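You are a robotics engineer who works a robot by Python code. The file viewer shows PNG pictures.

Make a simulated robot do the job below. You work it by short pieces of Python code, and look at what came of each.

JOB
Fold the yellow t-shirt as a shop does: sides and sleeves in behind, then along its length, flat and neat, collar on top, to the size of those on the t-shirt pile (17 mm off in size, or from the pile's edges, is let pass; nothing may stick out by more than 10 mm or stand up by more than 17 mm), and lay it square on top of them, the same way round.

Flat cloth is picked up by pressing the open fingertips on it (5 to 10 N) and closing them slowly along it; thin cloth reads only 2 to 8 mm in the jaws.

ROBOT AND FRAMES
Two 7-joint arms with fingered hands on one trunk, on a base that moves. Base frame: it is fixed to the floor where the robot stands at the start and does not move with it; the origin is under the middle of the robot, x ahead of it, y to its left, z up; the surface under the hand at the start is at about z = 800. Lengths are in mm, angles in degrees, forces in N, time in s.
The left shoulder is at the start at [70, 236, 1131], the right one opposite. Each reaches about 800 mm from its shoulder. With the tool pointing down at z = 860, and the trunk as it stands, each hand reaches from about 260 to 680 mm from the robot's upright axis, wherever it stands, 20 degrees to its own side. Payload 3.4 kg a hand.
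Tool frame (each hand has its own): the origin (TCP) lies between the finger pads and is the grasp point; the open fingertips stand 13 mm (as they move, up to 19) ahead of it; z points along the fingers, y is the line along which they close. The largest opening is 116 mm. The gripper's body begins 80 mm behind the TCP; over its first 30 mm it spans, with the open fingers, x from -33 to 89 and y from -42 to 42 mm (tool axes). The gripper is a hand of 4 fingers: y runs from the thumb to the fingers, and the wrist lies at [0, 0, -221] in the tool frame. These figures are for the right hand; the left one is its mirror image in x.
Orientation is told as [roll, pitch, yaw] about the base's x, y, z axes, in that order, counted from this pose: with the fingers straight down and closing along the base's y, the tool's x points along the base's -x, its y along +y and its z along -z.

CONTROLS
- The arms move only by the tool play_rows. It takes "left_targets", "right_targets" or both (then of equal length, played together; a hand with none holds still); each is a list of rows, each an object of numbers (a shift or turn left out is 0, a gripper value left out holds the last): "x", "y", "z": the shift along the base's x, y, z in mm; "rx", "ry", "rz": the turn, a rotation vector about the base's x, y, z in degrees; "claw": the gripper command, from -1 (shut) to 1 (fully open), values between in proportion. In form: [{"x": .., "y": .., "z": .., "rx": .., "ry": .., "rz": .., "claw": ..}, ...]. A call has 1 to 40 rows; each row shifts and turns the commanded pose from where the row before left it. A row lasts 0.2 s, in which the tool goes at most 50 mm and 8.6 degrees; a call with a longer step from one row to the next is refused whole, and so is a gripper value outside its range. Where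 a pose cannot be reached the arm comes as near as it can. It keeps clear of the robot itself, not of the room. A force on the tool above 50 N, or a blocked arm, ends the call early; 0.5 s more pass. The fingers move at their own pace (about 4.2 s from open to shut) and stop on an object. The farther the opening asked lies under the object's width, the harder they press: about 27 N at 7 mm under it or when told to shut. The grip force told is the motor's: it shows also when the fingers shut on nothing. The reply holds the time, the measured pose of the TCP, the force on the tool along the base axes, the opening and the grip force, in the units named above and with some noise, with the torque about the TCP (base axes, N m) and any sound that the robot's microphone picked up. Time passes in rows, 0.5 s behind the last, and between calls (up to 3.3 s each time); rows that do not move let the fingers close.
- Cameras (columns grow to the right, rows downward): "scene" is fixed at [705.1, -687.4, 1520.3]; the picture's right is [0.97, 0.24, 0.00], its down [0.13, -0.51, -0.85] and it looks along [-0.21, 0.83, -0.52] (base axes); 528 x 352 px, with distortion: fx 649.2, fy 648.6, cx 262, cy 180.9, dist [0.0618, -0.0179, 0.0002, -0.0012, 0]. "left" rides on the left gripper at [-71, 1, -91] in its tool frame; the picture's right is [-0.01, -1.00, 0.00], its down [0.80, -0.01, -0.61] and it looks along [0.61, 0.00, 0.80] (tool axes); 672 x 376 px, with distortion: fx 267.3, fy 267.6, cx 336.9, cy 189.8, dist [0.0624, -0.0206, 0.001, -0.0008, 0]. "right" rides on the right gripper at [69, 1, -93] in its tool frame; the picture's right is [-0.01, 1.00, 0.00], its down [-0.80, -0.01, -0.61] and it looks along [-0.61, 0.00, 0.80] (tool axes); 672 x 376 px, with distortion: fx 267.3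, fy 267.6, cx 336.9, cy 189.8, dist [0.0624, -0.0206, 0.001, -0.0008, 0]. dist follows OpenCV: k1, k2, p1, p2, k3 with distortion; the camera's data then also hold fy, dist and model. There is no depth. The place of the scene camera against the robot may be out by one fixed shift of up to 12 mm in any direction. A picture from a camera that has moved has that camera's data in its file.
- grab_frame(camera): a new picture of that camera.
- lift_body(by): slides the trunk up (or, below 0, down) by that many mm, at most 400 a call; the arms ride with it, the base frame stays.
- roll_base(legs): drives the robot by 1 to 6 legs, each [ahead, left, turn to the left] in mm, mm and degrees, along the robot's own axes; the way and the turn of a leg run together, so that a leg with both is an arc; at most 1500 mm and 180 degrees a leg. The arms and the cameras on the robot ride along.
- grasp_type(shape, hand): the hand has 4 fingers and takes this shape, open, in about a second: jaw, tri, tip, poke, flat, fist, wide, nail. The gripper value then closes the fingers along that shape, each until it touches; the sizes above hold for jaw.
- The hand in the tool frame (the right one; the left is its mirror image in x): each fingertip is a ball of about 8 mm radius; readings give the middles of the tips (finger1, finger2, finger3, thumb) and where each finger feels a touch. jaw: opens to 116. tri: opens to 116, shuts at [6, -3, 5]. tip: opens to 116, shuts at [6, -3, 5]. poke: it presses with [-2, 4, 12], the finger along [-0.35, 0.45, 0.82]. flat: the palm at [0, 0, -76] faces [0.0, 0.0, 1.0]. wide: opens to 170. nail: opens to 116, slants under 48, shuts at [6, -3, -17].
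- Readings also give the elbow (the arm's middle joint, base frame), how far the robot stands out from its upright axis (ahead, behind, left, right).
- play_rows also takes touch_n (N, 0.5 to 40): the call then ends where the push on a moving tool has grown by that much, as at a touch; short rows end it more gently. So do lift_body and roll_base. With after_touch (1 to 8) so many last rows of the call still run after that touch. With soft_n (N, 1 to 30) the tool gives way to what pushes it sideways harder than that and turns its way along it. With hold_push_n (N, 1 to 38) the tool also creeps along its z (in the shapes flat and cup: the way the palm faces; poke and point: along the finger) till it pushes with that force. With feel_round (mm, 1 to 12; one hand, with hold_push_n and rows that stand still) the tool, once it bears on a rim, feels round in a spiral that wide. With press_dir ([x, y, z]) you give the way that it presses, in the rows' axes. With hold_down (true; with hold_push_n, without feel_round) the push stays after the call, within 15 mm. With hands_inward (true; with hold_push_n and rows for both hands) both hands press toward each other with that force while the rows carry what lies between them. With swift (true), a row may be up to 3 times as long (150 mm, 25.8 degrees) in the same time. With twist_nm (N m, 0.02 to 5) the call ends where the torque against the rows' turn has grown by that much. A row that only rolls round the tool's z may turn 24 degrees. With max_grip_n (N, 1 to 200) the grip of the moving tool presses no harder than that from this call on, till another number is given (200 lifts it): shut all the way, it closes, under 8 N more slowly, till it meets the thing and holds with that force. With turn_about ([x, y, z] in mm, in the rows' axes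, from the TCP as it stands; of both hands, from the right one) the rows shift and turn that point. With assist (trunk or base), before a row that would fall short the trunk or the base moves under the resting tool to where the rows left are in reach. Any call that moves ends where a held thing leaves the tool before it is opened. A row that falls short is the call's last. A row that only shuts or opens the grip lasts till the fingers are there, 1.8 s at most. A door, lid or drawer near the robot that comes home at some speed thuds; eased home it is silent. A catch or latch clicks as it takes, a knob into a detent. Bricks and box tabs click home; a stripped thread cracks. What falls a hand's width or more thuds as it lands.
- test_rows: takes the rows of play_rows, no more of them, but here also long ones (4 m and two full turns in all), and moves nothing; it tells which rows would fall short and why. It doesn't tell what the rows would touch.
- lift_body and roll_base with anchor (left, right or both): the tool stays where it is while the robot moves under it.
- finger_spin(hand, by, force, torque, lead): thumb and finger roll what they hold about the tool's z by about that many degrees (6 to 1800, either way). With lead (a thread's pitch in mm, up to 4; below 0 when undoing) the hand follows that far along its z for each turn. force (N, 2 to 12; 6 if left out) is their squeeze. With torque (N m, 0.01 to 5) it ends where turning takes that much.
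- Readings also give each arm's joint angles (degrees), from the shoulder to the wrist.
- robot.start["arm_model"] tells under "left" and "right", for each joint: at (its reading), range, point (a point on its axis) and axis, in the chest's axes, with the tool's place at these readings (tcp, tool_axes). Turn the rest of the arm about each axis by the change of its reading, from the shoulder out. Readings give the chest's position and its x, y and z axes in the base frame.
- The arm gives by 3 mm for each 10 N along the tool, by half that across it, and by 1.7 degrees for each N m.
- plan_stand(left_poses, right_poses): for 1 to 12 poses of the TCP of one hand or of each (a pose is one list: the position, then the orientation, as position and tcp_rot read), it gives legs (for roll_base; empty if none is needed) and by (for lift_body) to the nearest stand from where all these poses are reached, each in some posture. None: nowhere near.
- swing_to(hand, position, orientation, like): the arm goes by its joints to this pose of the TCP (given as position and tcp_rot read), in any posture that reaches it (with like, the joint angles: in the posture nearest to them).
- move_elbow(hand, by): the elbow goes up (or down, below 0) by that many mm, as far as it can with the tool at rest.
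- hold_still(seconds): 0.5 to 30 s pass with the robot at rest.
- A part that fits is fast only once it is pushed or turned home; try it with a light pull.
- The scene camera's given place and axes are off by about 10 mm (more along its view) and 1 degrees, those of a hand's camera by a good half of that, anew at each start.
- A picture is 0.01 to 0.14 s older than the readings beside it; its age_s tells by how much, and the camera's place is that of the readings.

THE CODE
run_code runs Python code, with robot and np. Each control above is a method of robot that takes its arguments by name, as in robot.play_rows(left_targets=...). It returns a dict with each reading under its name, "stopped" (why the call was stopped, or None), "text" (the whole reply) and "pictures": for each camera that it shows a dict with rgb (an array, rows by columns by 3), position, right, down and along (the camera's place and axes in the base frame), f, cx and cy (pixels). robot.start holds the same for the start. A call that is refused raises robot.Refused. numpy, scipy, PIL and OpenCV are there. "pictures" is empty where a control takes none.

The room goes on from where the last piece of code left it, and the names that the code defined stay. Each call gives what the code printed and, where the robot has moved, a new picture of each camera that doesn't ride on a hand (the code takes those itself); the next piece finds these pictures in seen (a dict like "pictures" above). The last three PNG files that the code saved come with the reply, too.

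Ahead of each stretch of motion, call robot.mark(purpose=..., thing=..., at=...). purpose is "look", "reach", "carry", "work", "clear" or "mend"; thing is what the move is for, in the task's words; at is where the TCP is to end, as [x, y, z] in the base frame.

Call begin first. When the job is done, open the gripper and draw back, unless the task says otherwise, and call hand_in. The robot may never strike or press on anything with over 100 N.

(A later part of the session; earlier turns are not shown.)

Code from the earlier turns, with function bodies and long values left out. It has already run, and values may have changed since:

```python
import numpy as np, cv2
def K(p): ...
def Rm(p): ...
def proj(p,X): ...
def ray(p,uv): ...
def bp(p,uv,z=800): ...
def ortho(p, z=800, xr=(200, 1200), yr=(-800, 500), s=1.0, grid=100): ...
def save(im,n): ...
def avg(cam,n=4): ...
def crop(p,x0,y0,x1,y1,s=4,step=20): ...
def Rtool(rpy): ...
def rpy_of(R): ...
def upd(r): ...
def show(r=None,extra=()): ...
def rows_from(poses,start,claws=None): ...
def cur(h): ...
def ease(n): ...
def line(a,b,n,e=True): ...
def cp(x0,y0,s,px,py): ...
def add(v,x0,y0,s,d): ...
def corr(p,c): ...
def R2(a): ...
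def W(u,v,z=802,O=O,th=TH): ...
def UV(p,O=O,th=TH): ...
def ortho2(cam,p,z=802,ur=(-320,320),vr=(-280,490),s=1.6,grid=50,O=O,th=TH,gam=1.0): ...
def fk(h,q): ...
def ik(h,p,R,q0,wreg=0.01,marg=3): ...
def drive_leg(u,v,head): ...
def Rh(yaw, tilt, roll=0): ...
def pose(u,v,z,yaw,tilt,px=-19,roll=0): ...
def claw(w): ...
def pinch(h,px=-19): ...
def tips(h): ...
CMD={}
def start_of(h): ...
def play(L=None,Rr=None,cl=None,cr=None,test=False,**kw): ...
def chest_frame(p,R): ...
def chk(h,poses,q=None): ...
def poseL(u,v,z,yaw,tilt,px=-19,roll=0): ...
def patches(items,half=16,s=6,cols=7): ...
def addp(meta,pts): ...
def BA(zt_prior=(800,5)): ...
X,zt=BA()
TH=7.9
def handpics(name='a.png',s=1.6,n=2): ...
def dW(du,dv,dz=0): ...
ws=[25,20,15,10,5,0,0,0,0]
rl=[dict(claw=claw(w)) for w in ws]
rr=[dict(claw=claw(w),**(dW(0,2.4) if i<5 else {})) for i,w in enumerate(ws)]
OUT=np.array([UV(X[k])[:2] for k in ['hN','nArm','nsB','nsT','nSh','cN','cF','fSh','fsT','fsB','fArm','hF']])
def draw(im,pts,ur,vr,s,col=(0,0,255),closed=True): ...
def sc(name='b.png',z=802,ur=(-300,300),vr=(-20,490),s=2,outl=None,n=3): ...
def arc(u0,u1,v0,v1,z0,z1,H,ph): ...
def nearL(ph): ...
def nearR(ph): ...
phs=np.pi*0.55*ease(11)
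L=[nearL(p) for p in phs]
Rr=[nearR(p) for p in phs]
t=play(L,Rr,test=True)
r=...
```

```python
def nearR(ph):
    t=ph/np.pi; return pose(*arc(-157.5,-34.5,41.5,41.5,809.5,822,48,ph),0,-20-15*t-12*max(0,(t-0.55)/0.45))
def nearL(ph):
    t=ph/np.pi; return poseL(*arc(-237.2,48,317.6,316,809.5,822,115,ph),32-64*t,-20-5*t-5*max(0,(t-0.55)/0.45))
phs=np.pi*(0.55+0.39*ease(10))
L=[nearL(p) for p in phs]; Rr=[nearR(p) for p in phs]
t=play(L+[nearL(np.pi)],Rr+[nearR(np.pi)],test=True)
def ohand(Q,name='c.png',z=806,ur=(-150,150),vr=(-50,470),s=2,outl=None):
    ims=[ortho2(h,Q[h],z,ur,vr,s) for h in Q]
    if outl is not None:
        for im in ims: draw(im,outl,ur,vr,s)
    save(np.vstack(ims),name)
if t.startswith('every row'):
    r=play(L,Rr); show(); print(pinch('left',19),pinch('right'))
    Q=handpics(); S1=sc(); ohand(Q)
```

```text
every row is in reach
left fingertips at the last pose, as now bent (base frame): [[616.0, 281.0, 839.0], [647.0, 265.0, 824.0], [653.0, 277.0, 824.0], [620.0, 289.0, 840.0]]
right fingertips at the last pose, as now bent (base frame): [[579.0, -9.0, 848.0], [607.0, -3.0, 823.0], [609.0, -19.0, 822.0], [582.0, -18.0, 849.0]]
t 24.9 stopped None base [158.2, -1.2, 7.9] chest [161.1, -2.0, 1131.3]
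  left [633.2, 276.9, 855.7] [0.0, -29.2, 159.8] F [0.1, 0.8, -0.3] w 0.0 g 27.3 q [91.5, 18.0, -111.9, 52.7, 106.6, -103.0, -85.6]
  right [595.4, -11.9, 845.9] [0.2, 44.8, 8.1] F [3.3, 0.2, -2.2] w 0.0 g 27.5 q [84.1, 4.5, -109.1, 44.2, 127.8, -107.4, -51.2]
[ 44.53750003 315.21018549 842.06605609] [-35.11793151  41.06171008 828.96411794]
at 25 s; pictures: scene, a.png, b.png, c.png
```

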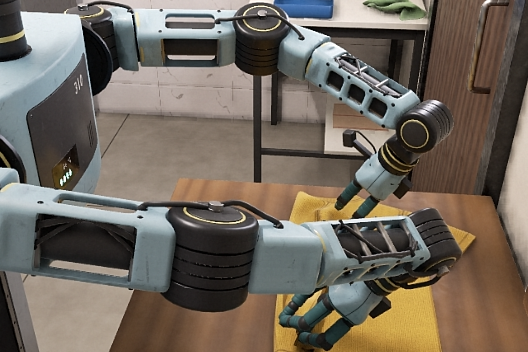

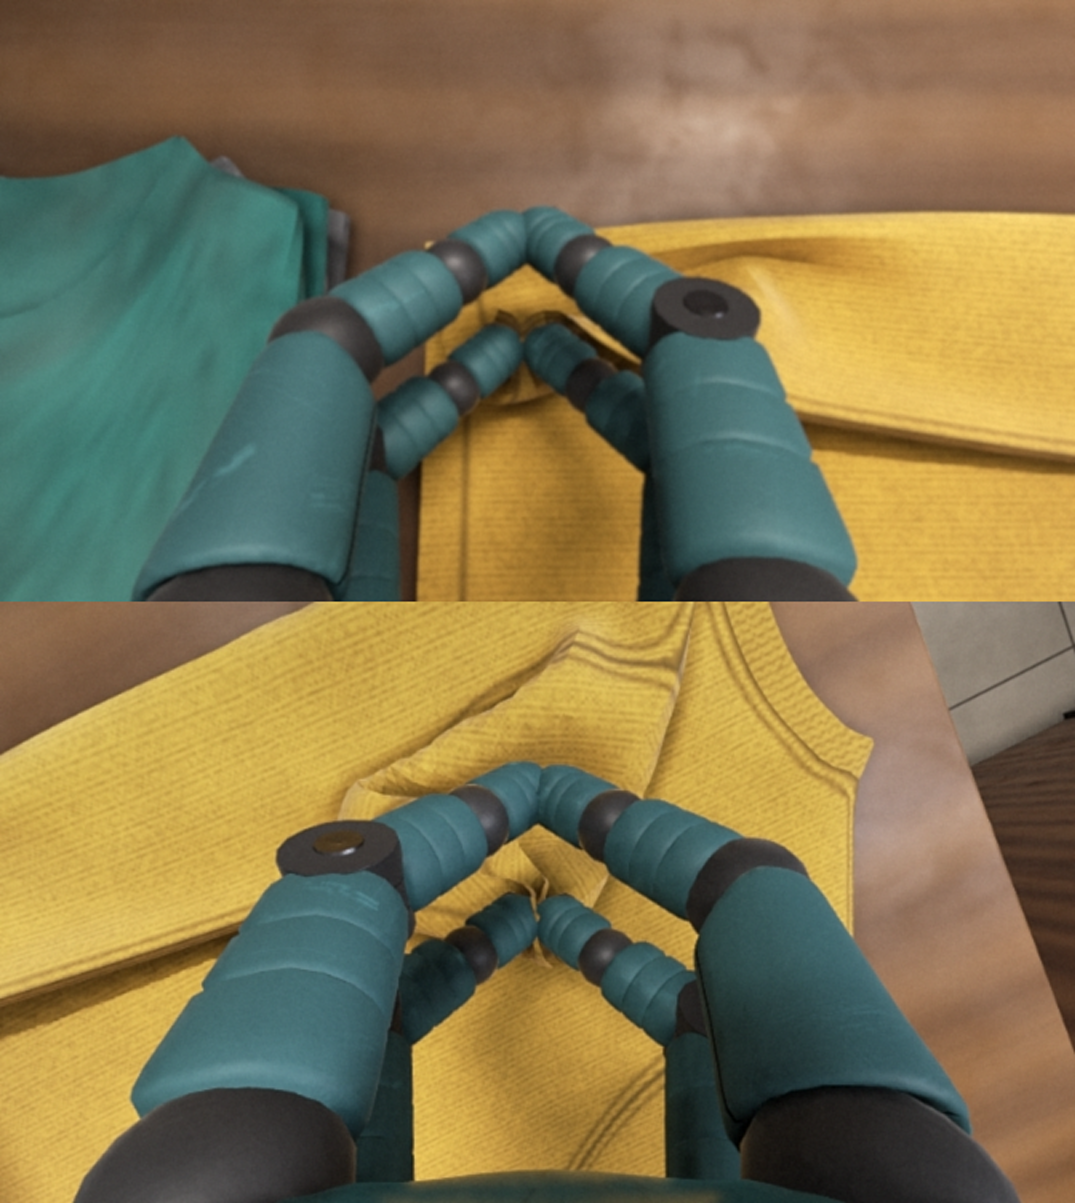

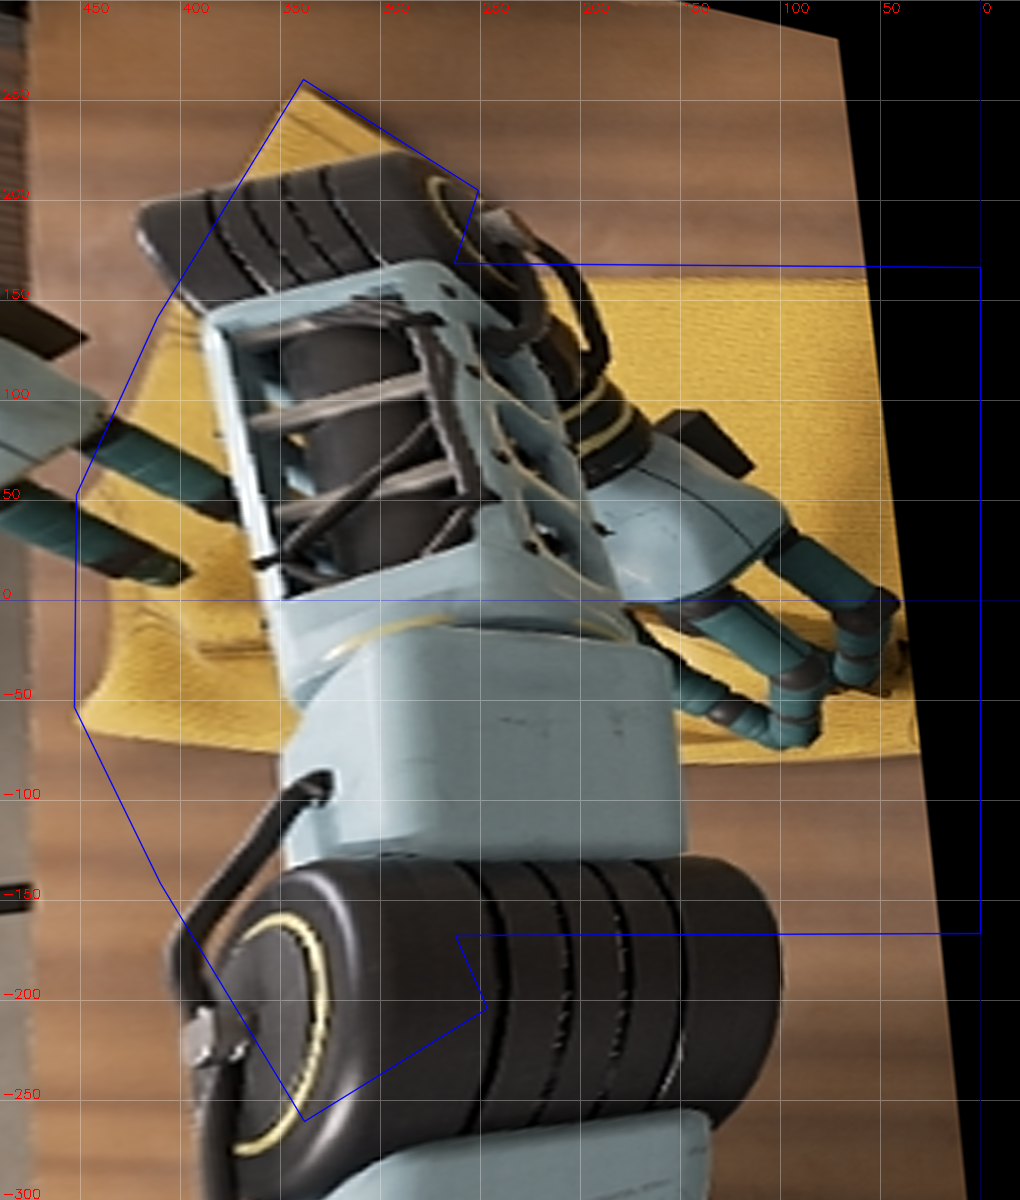

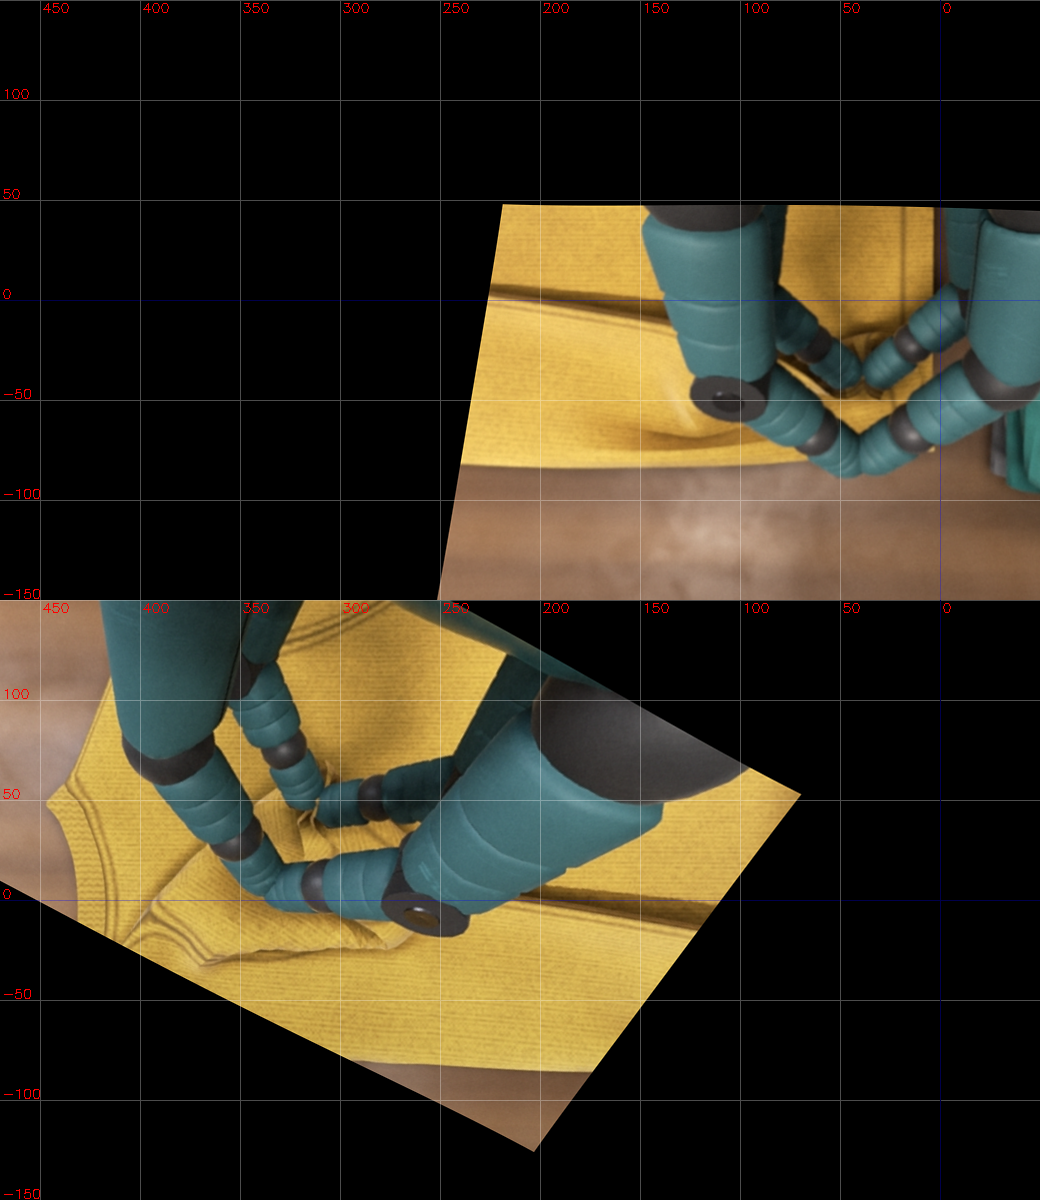

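```python
Q={'right':avg('right',5),'left':avg('left',5)}
def enh(im,clip=3.0):
    lab=cv2.cvtColor(im,cv2.COLOR_RGB2LAB); lab[...,0]=cv2.createCLAHE(clip,(4,4)).apply(lab[...,0]); return cv2.cvtColor(lab,cv2.COLOR_LAB2RGB)
save(enh(crop(Q['left'],170,0,480,260,4)),'a.png')
save(enh(crop(Q['right'],240,110,560,300,4)),'b.png')
save(enh(crop(avg('scene',5),250,170,450,352,6)),'c.png')
```

```text
at 25 s; pictures: a.png, b.png, c.png
```

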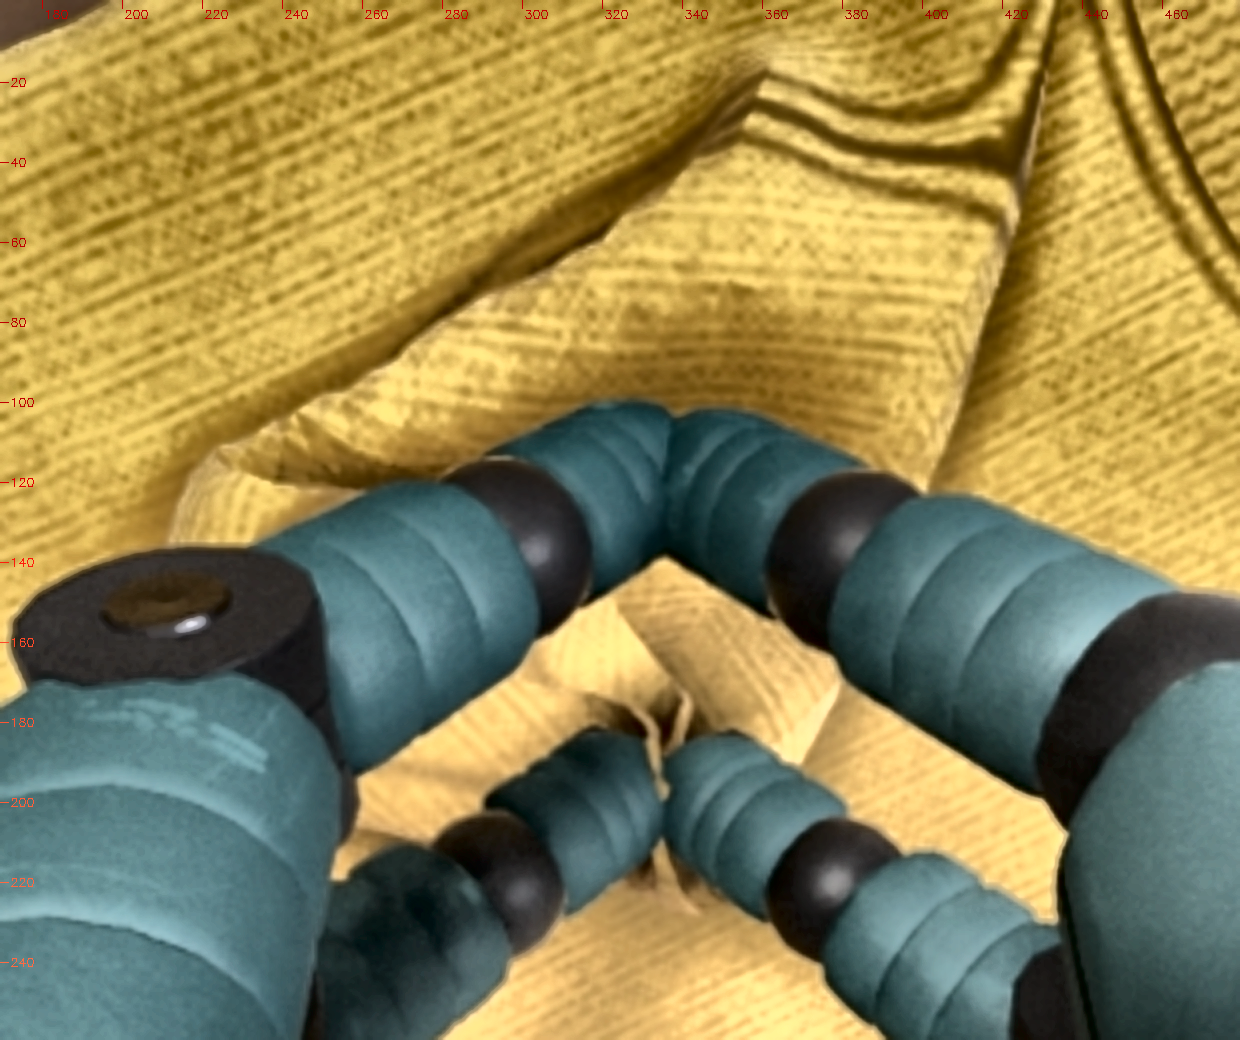

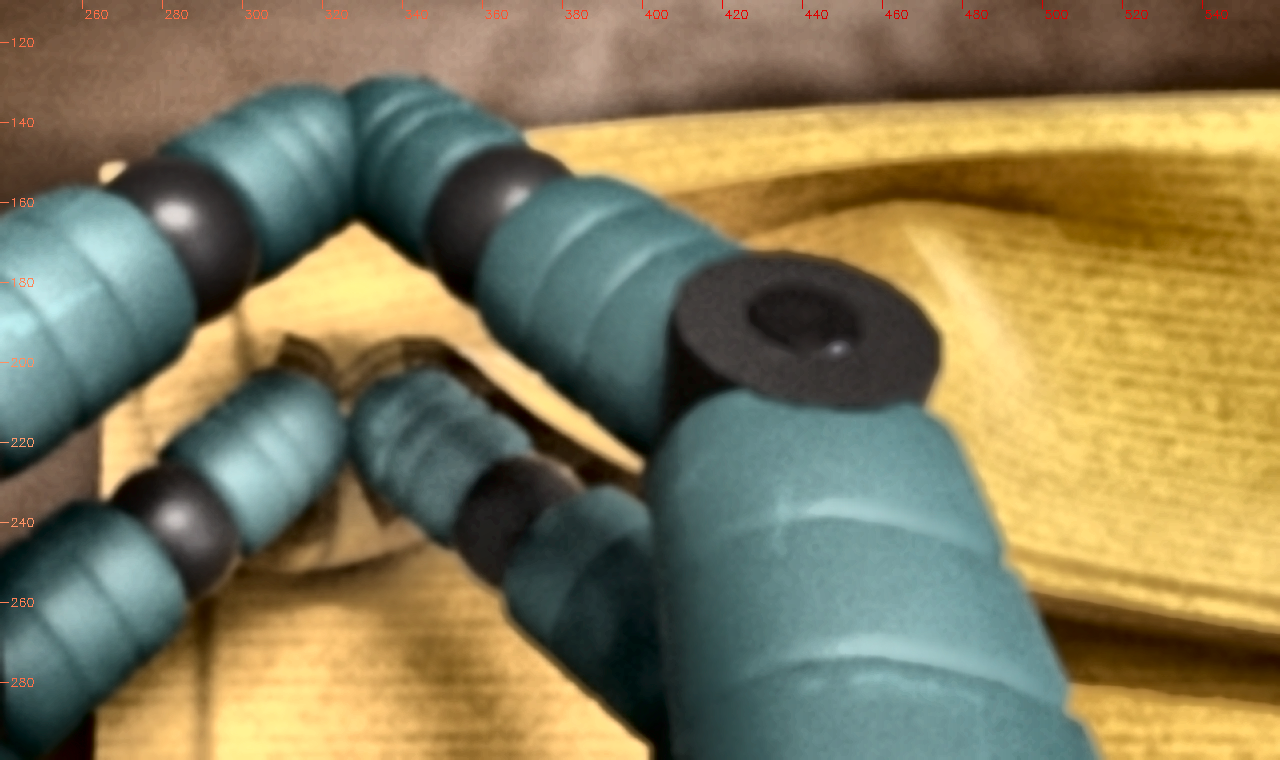

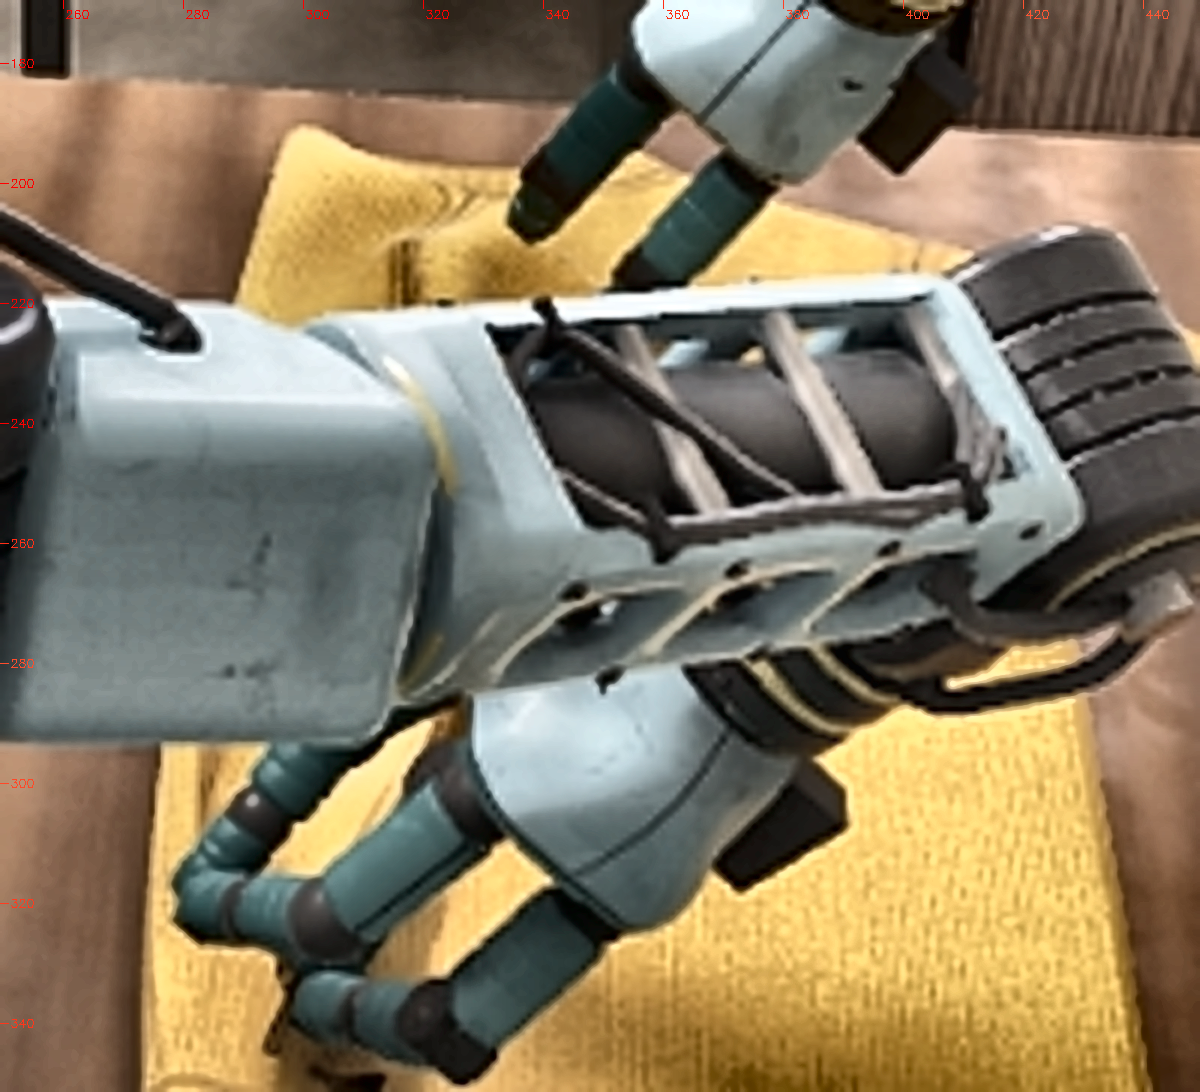

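```python
from scipy.interpolate import CubicSpline, PchipInterpolator
def spl(keys,ts,n):
    keys=np.array(keys,float); f=CubicSpline(ts,keys,bc_type='clamped'); return f(np.linspace(ts[0],ts[-1],n+1)[1:])
ts=[0,1,2,3,4,5.2,6.4,7.6]
KL=[(45.5,316,842,-28,-29),(15,318,895,-15,-29),(-30,320,931,0,-29),(-72,321,943,12,-29),(-106,322,922,20,-30),(-70,323,912,20,-32),(-27,324,880,20,-34),(4,324,850,20,-35)]
KR=[(-35.6,41.5,830,0,-44.5),(-45,41.5,850,0,-44.5),(-58,41.5,863,0,-44.5),(-76,41.5,868,0,-44.5),(-101,41.5,853,0,-45),(-92,41.5,852,0,-47),(-81,41.5,847,0,-49),(-72,41.5,841,0,-50)]
n=24
L=[poseL(*k) for k in spl(KL,ts,n)]; Rr=[pose(*k) for k in spl(KR,ts,n)]
t=play(L,Rr,test=True)
if t.startswith('every row'):
    robot.mark(purpose='mend',thing='yellow t-shirt: lay the near fold again on its line',at=Rr[-1][0].round().tolist())
    r=play(L,Rr); show(); print(pinch('left',19),pinch('right'))
    Q=handpics(); S1=sc(); ohand(Q)
```

```text
every row is in reach
left fingertips at the last pose, as now bent (base frame): [[578.0, 255.0, 870.0], [609.0, 269.0, 852.0], [603.0, 280.0, 852.0], [575.0, 263.0, 871.0]]
right fingertips at the last pose, as now bent (base frame): [[543.0, -14.0, 868.0], [570.0, -8.0, 841.0], [572.0, -24.0, 841.0], [546.0, -23.0, 869.0]]
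t 30.8 stopped None base [158.2, -1.2, 7.9] chest [160.9, -1.8, 1131.1]
  left [592.6, 268.1, 863.5] [0.0, -35.2, -152.4] F [0.6, 0.8, -0.6] w 0.0 g 27.2 q [91.4, 33.5, -109.8, 63.1, 125.4, -98.0, -44.2]
  right [561.1, -16.7, 856.9] [0.3, 50.1, 8.1] F [3.6, 0.6, -2.8] w 0.0 g 26.7 q [85.2, 9.3, -109.8, 55.3, 132.8, -106.8, -45.7]
[  2.53811103 322.99908377 848.4620615 ] [-71.35908518  41.02472988 839.11665792]
at 31 s; pictures: scene, a.png, b.png, c.png
```

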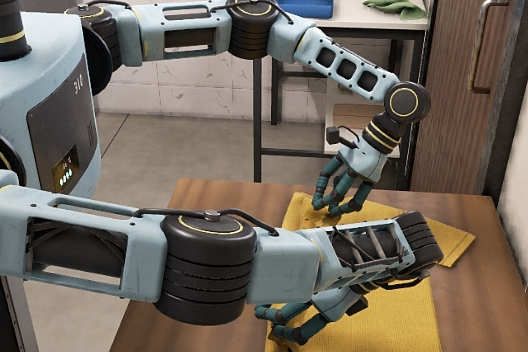

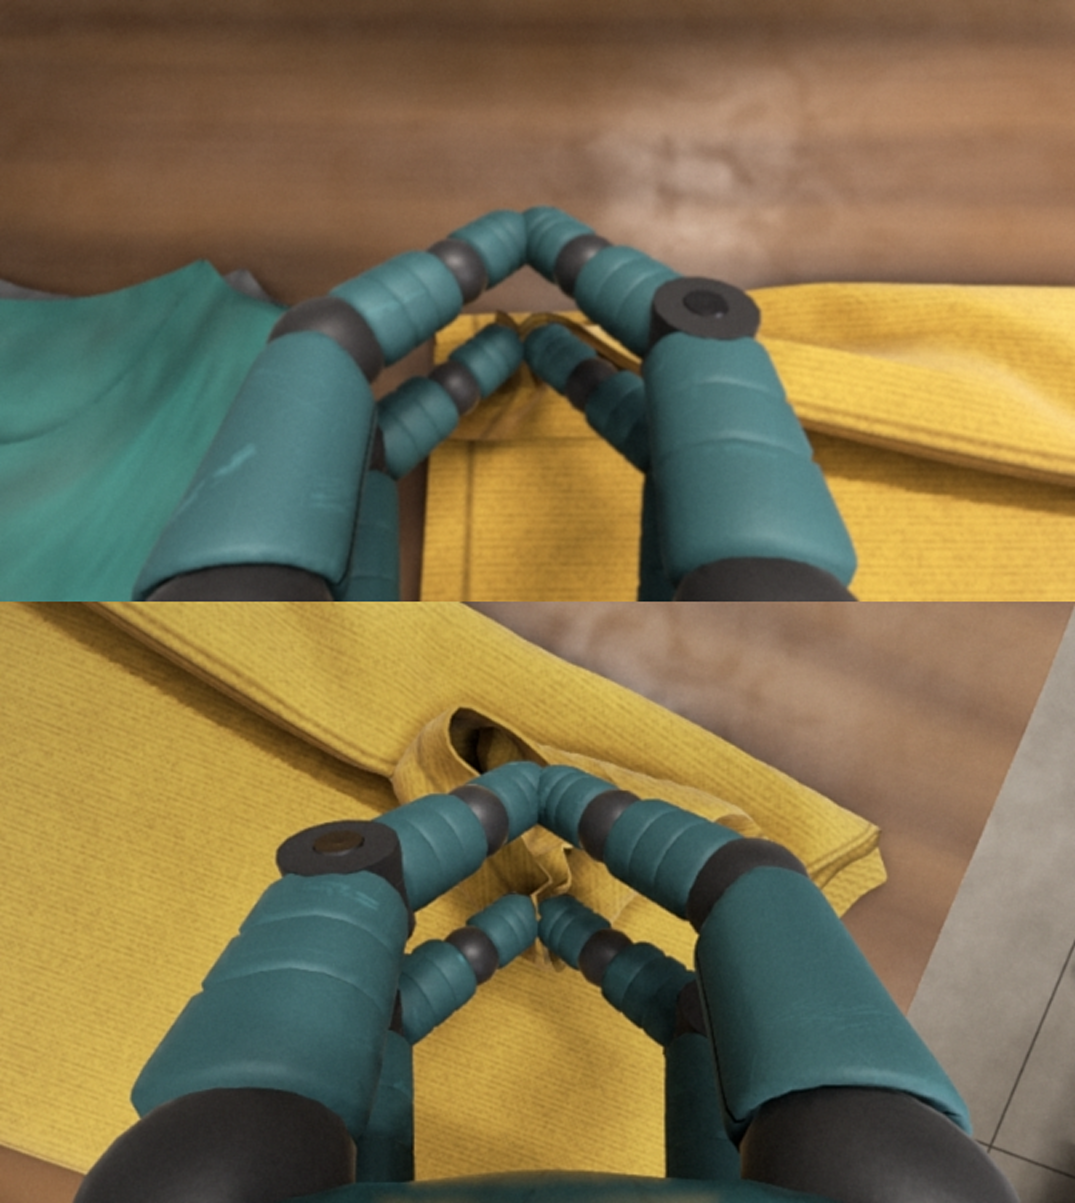

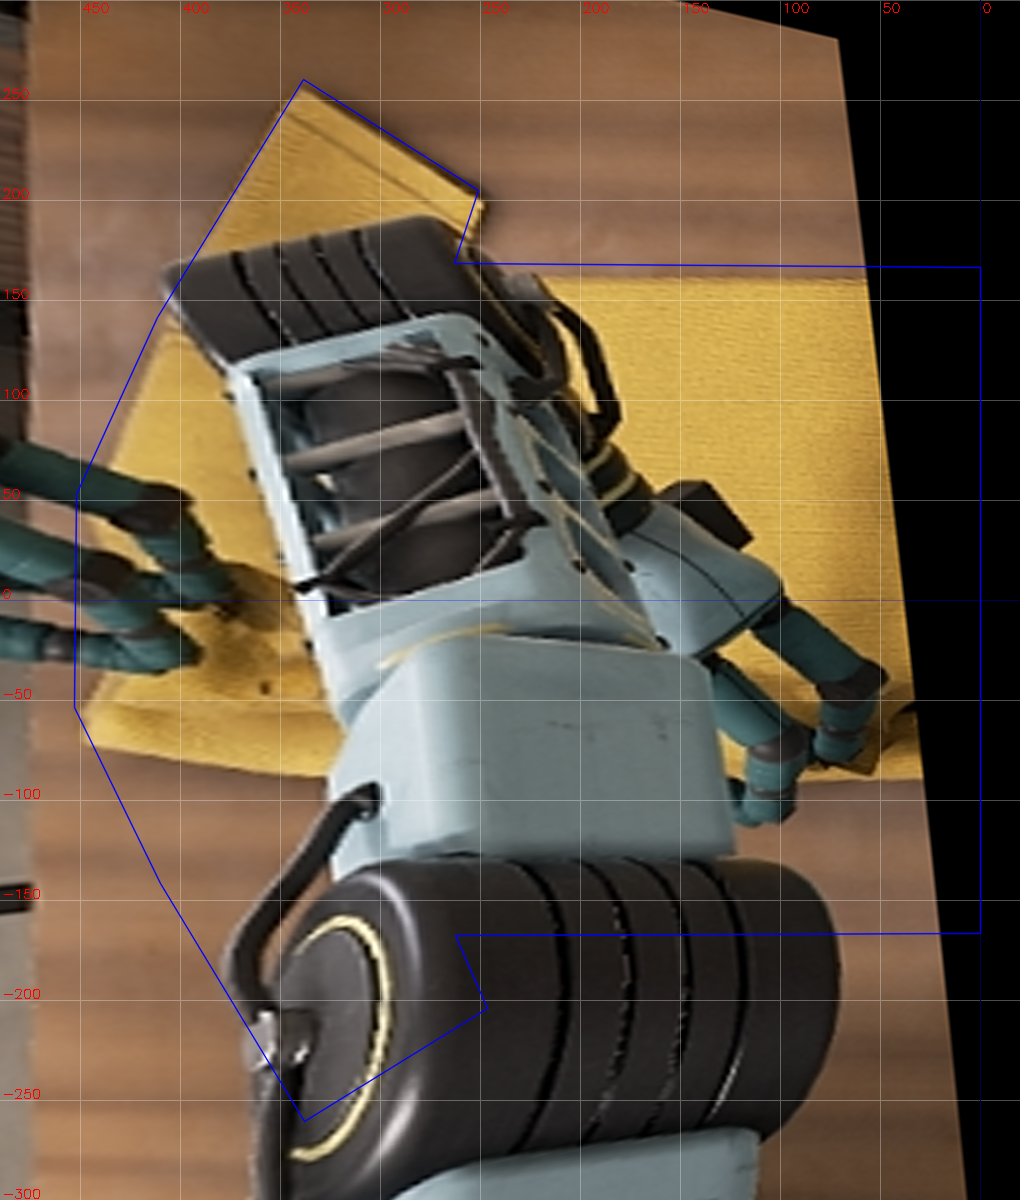

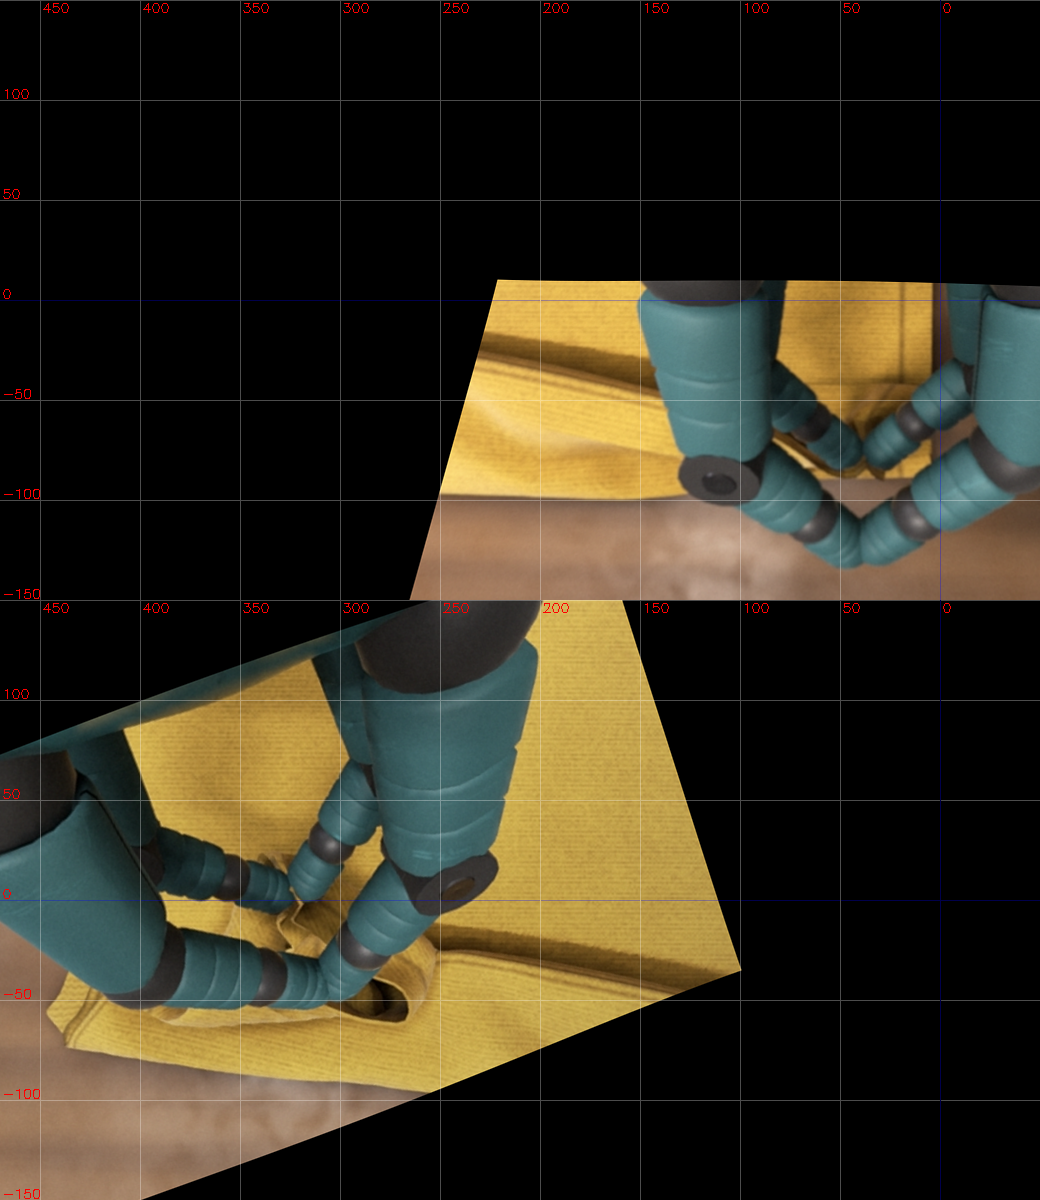

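```python
KR=[(-72,41.5,841,0,-50),(-70,41.5,841,0,-50),(-50,40,842,0,-47),(-15,38,848,0,-36),(10,38,875,0,-22),(15,38,905,0,-12)]
n=12
Rr=[pose(*k) for k in spl(KR,[0,1,2,3,4,5],n)]
cr=[claw(20)]*n
t=play(None,Rr,None,cr,test=True)
if t.startswith('every row'):
    robot.mark(purpose='clear',thing='yellow t-shirt: near hem corner',at=Rr[-1][0].round().tolist())
    r=play(None,Rr,None,cr); show()
    Q=handpics(); S1=sc(); ohand(Q)
```

```text
every row is in reach
right fingertips at the last pose, as now bent (base frame): [[618.0, -7.0, 910.0], [655.0, 0.0, 906.0], [657.0, -16.0, 906.0], [620.0, -16.0, 912.0]]
t 34.6 stopped None base [158.2, -1.2, 7.9] chest [160.8, -2.0, 1130.4]
  left [593.0, 268.5, 863.9] [0.0, -35.1, -152.4] F [0.6, 0.8, -0.8] w 0.0 g 26.8 q [91.5, 33.5, -109.8, 63.0, 125.4, -98.1, -44.2]
  right [638.7, -9.8, 911.9] [0.2, 12.0, 8.2] F [0.6, 0.1, -0.8] w 21.4 g 0.1 q [104.4, 20.3, -110.2, 80.7, 116.0, -84.3, -35.6]
at 35 s; pictures: scene, a.png, b.png, c.png
```

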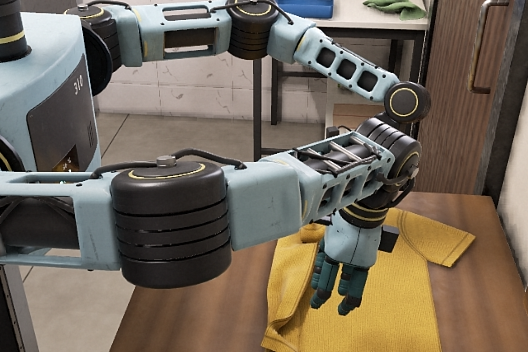

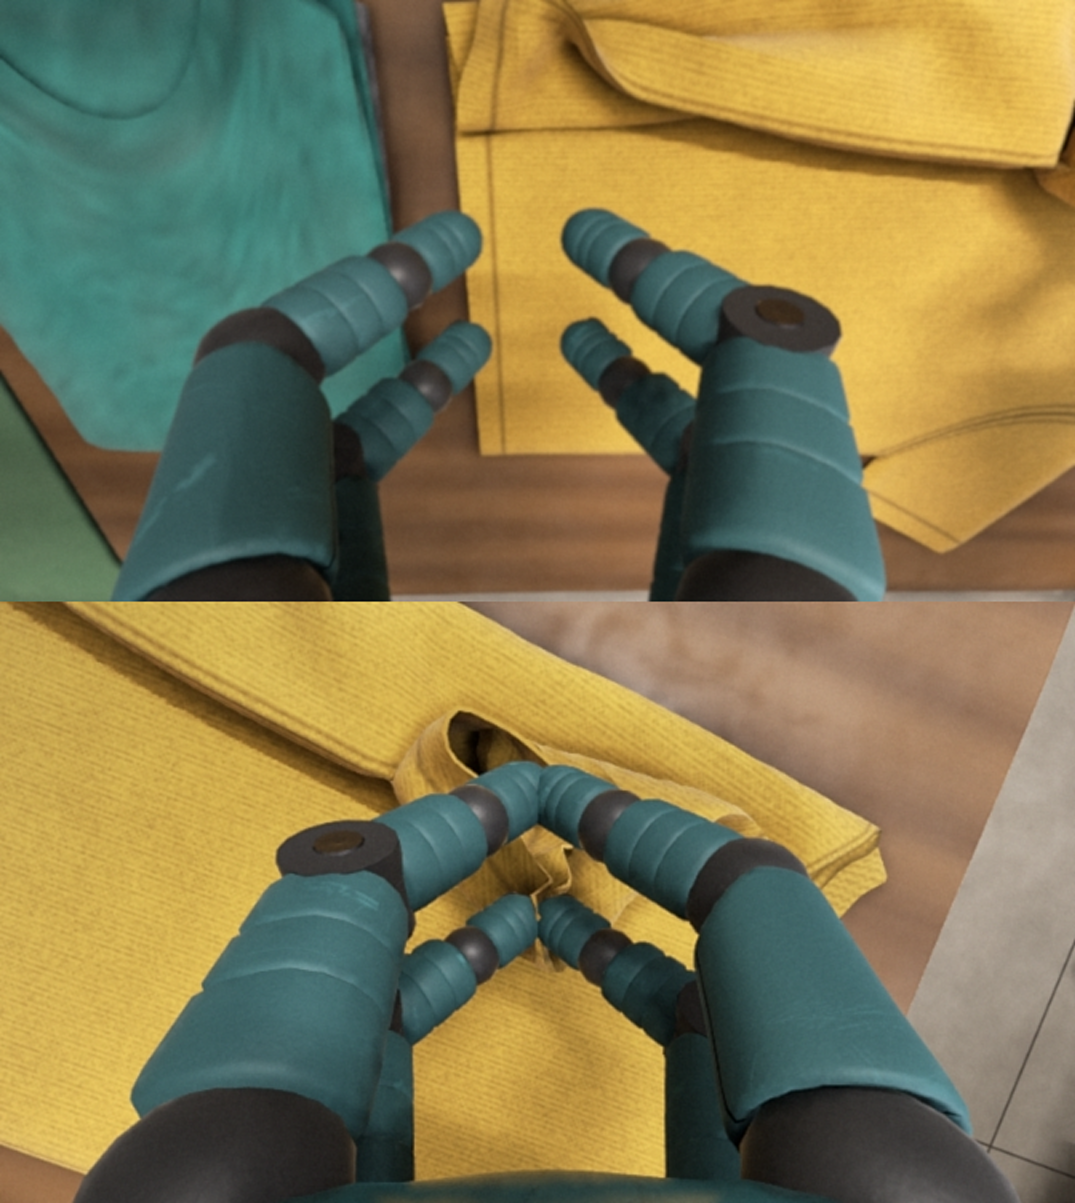

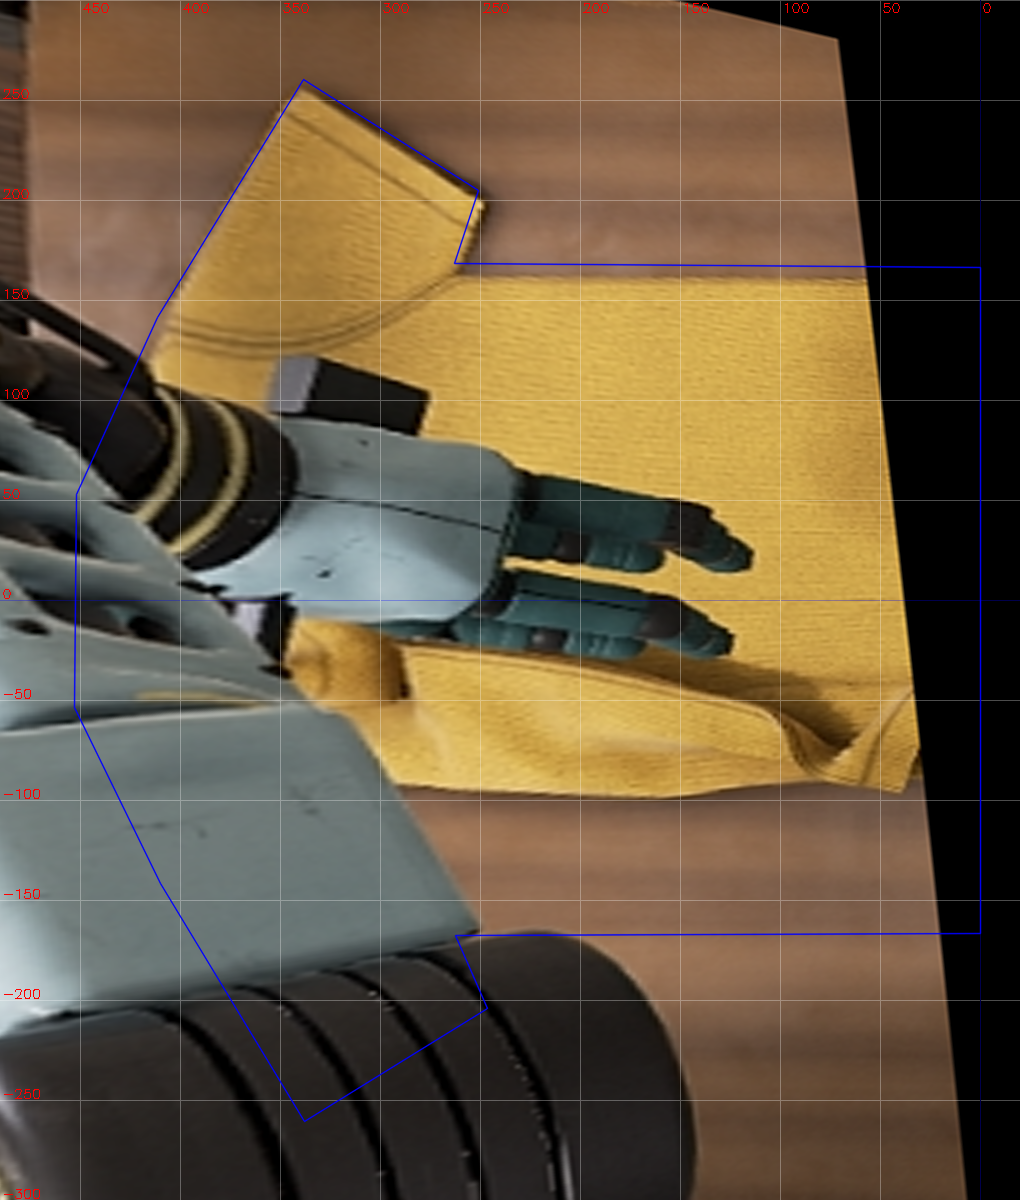

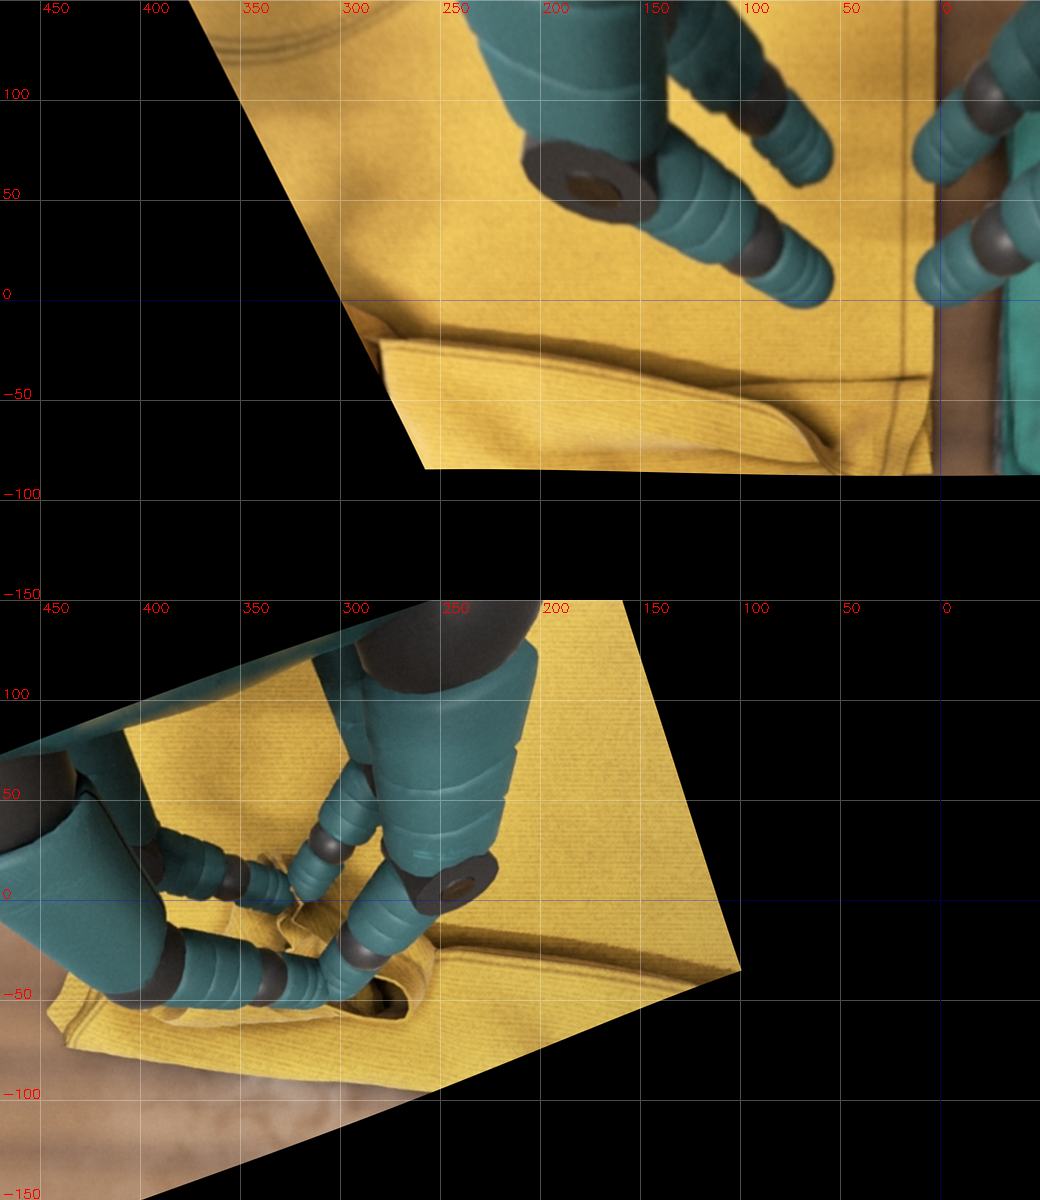

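```python
Q={'right':avg('right',5),'left':avg('left',5)}
S1=avg('scene',6)
save(enh(crop(Q['right'],250,0,520,130,5),2),'a.png')
save(enh(crop(S1,240,220,360,352,8),2),'b.png')
save(enh(crop(Q['left'],220,30,560,250,4),2),'c.png')
```

```text
at 35 s; pictures: a.png, b.png, c.png
```

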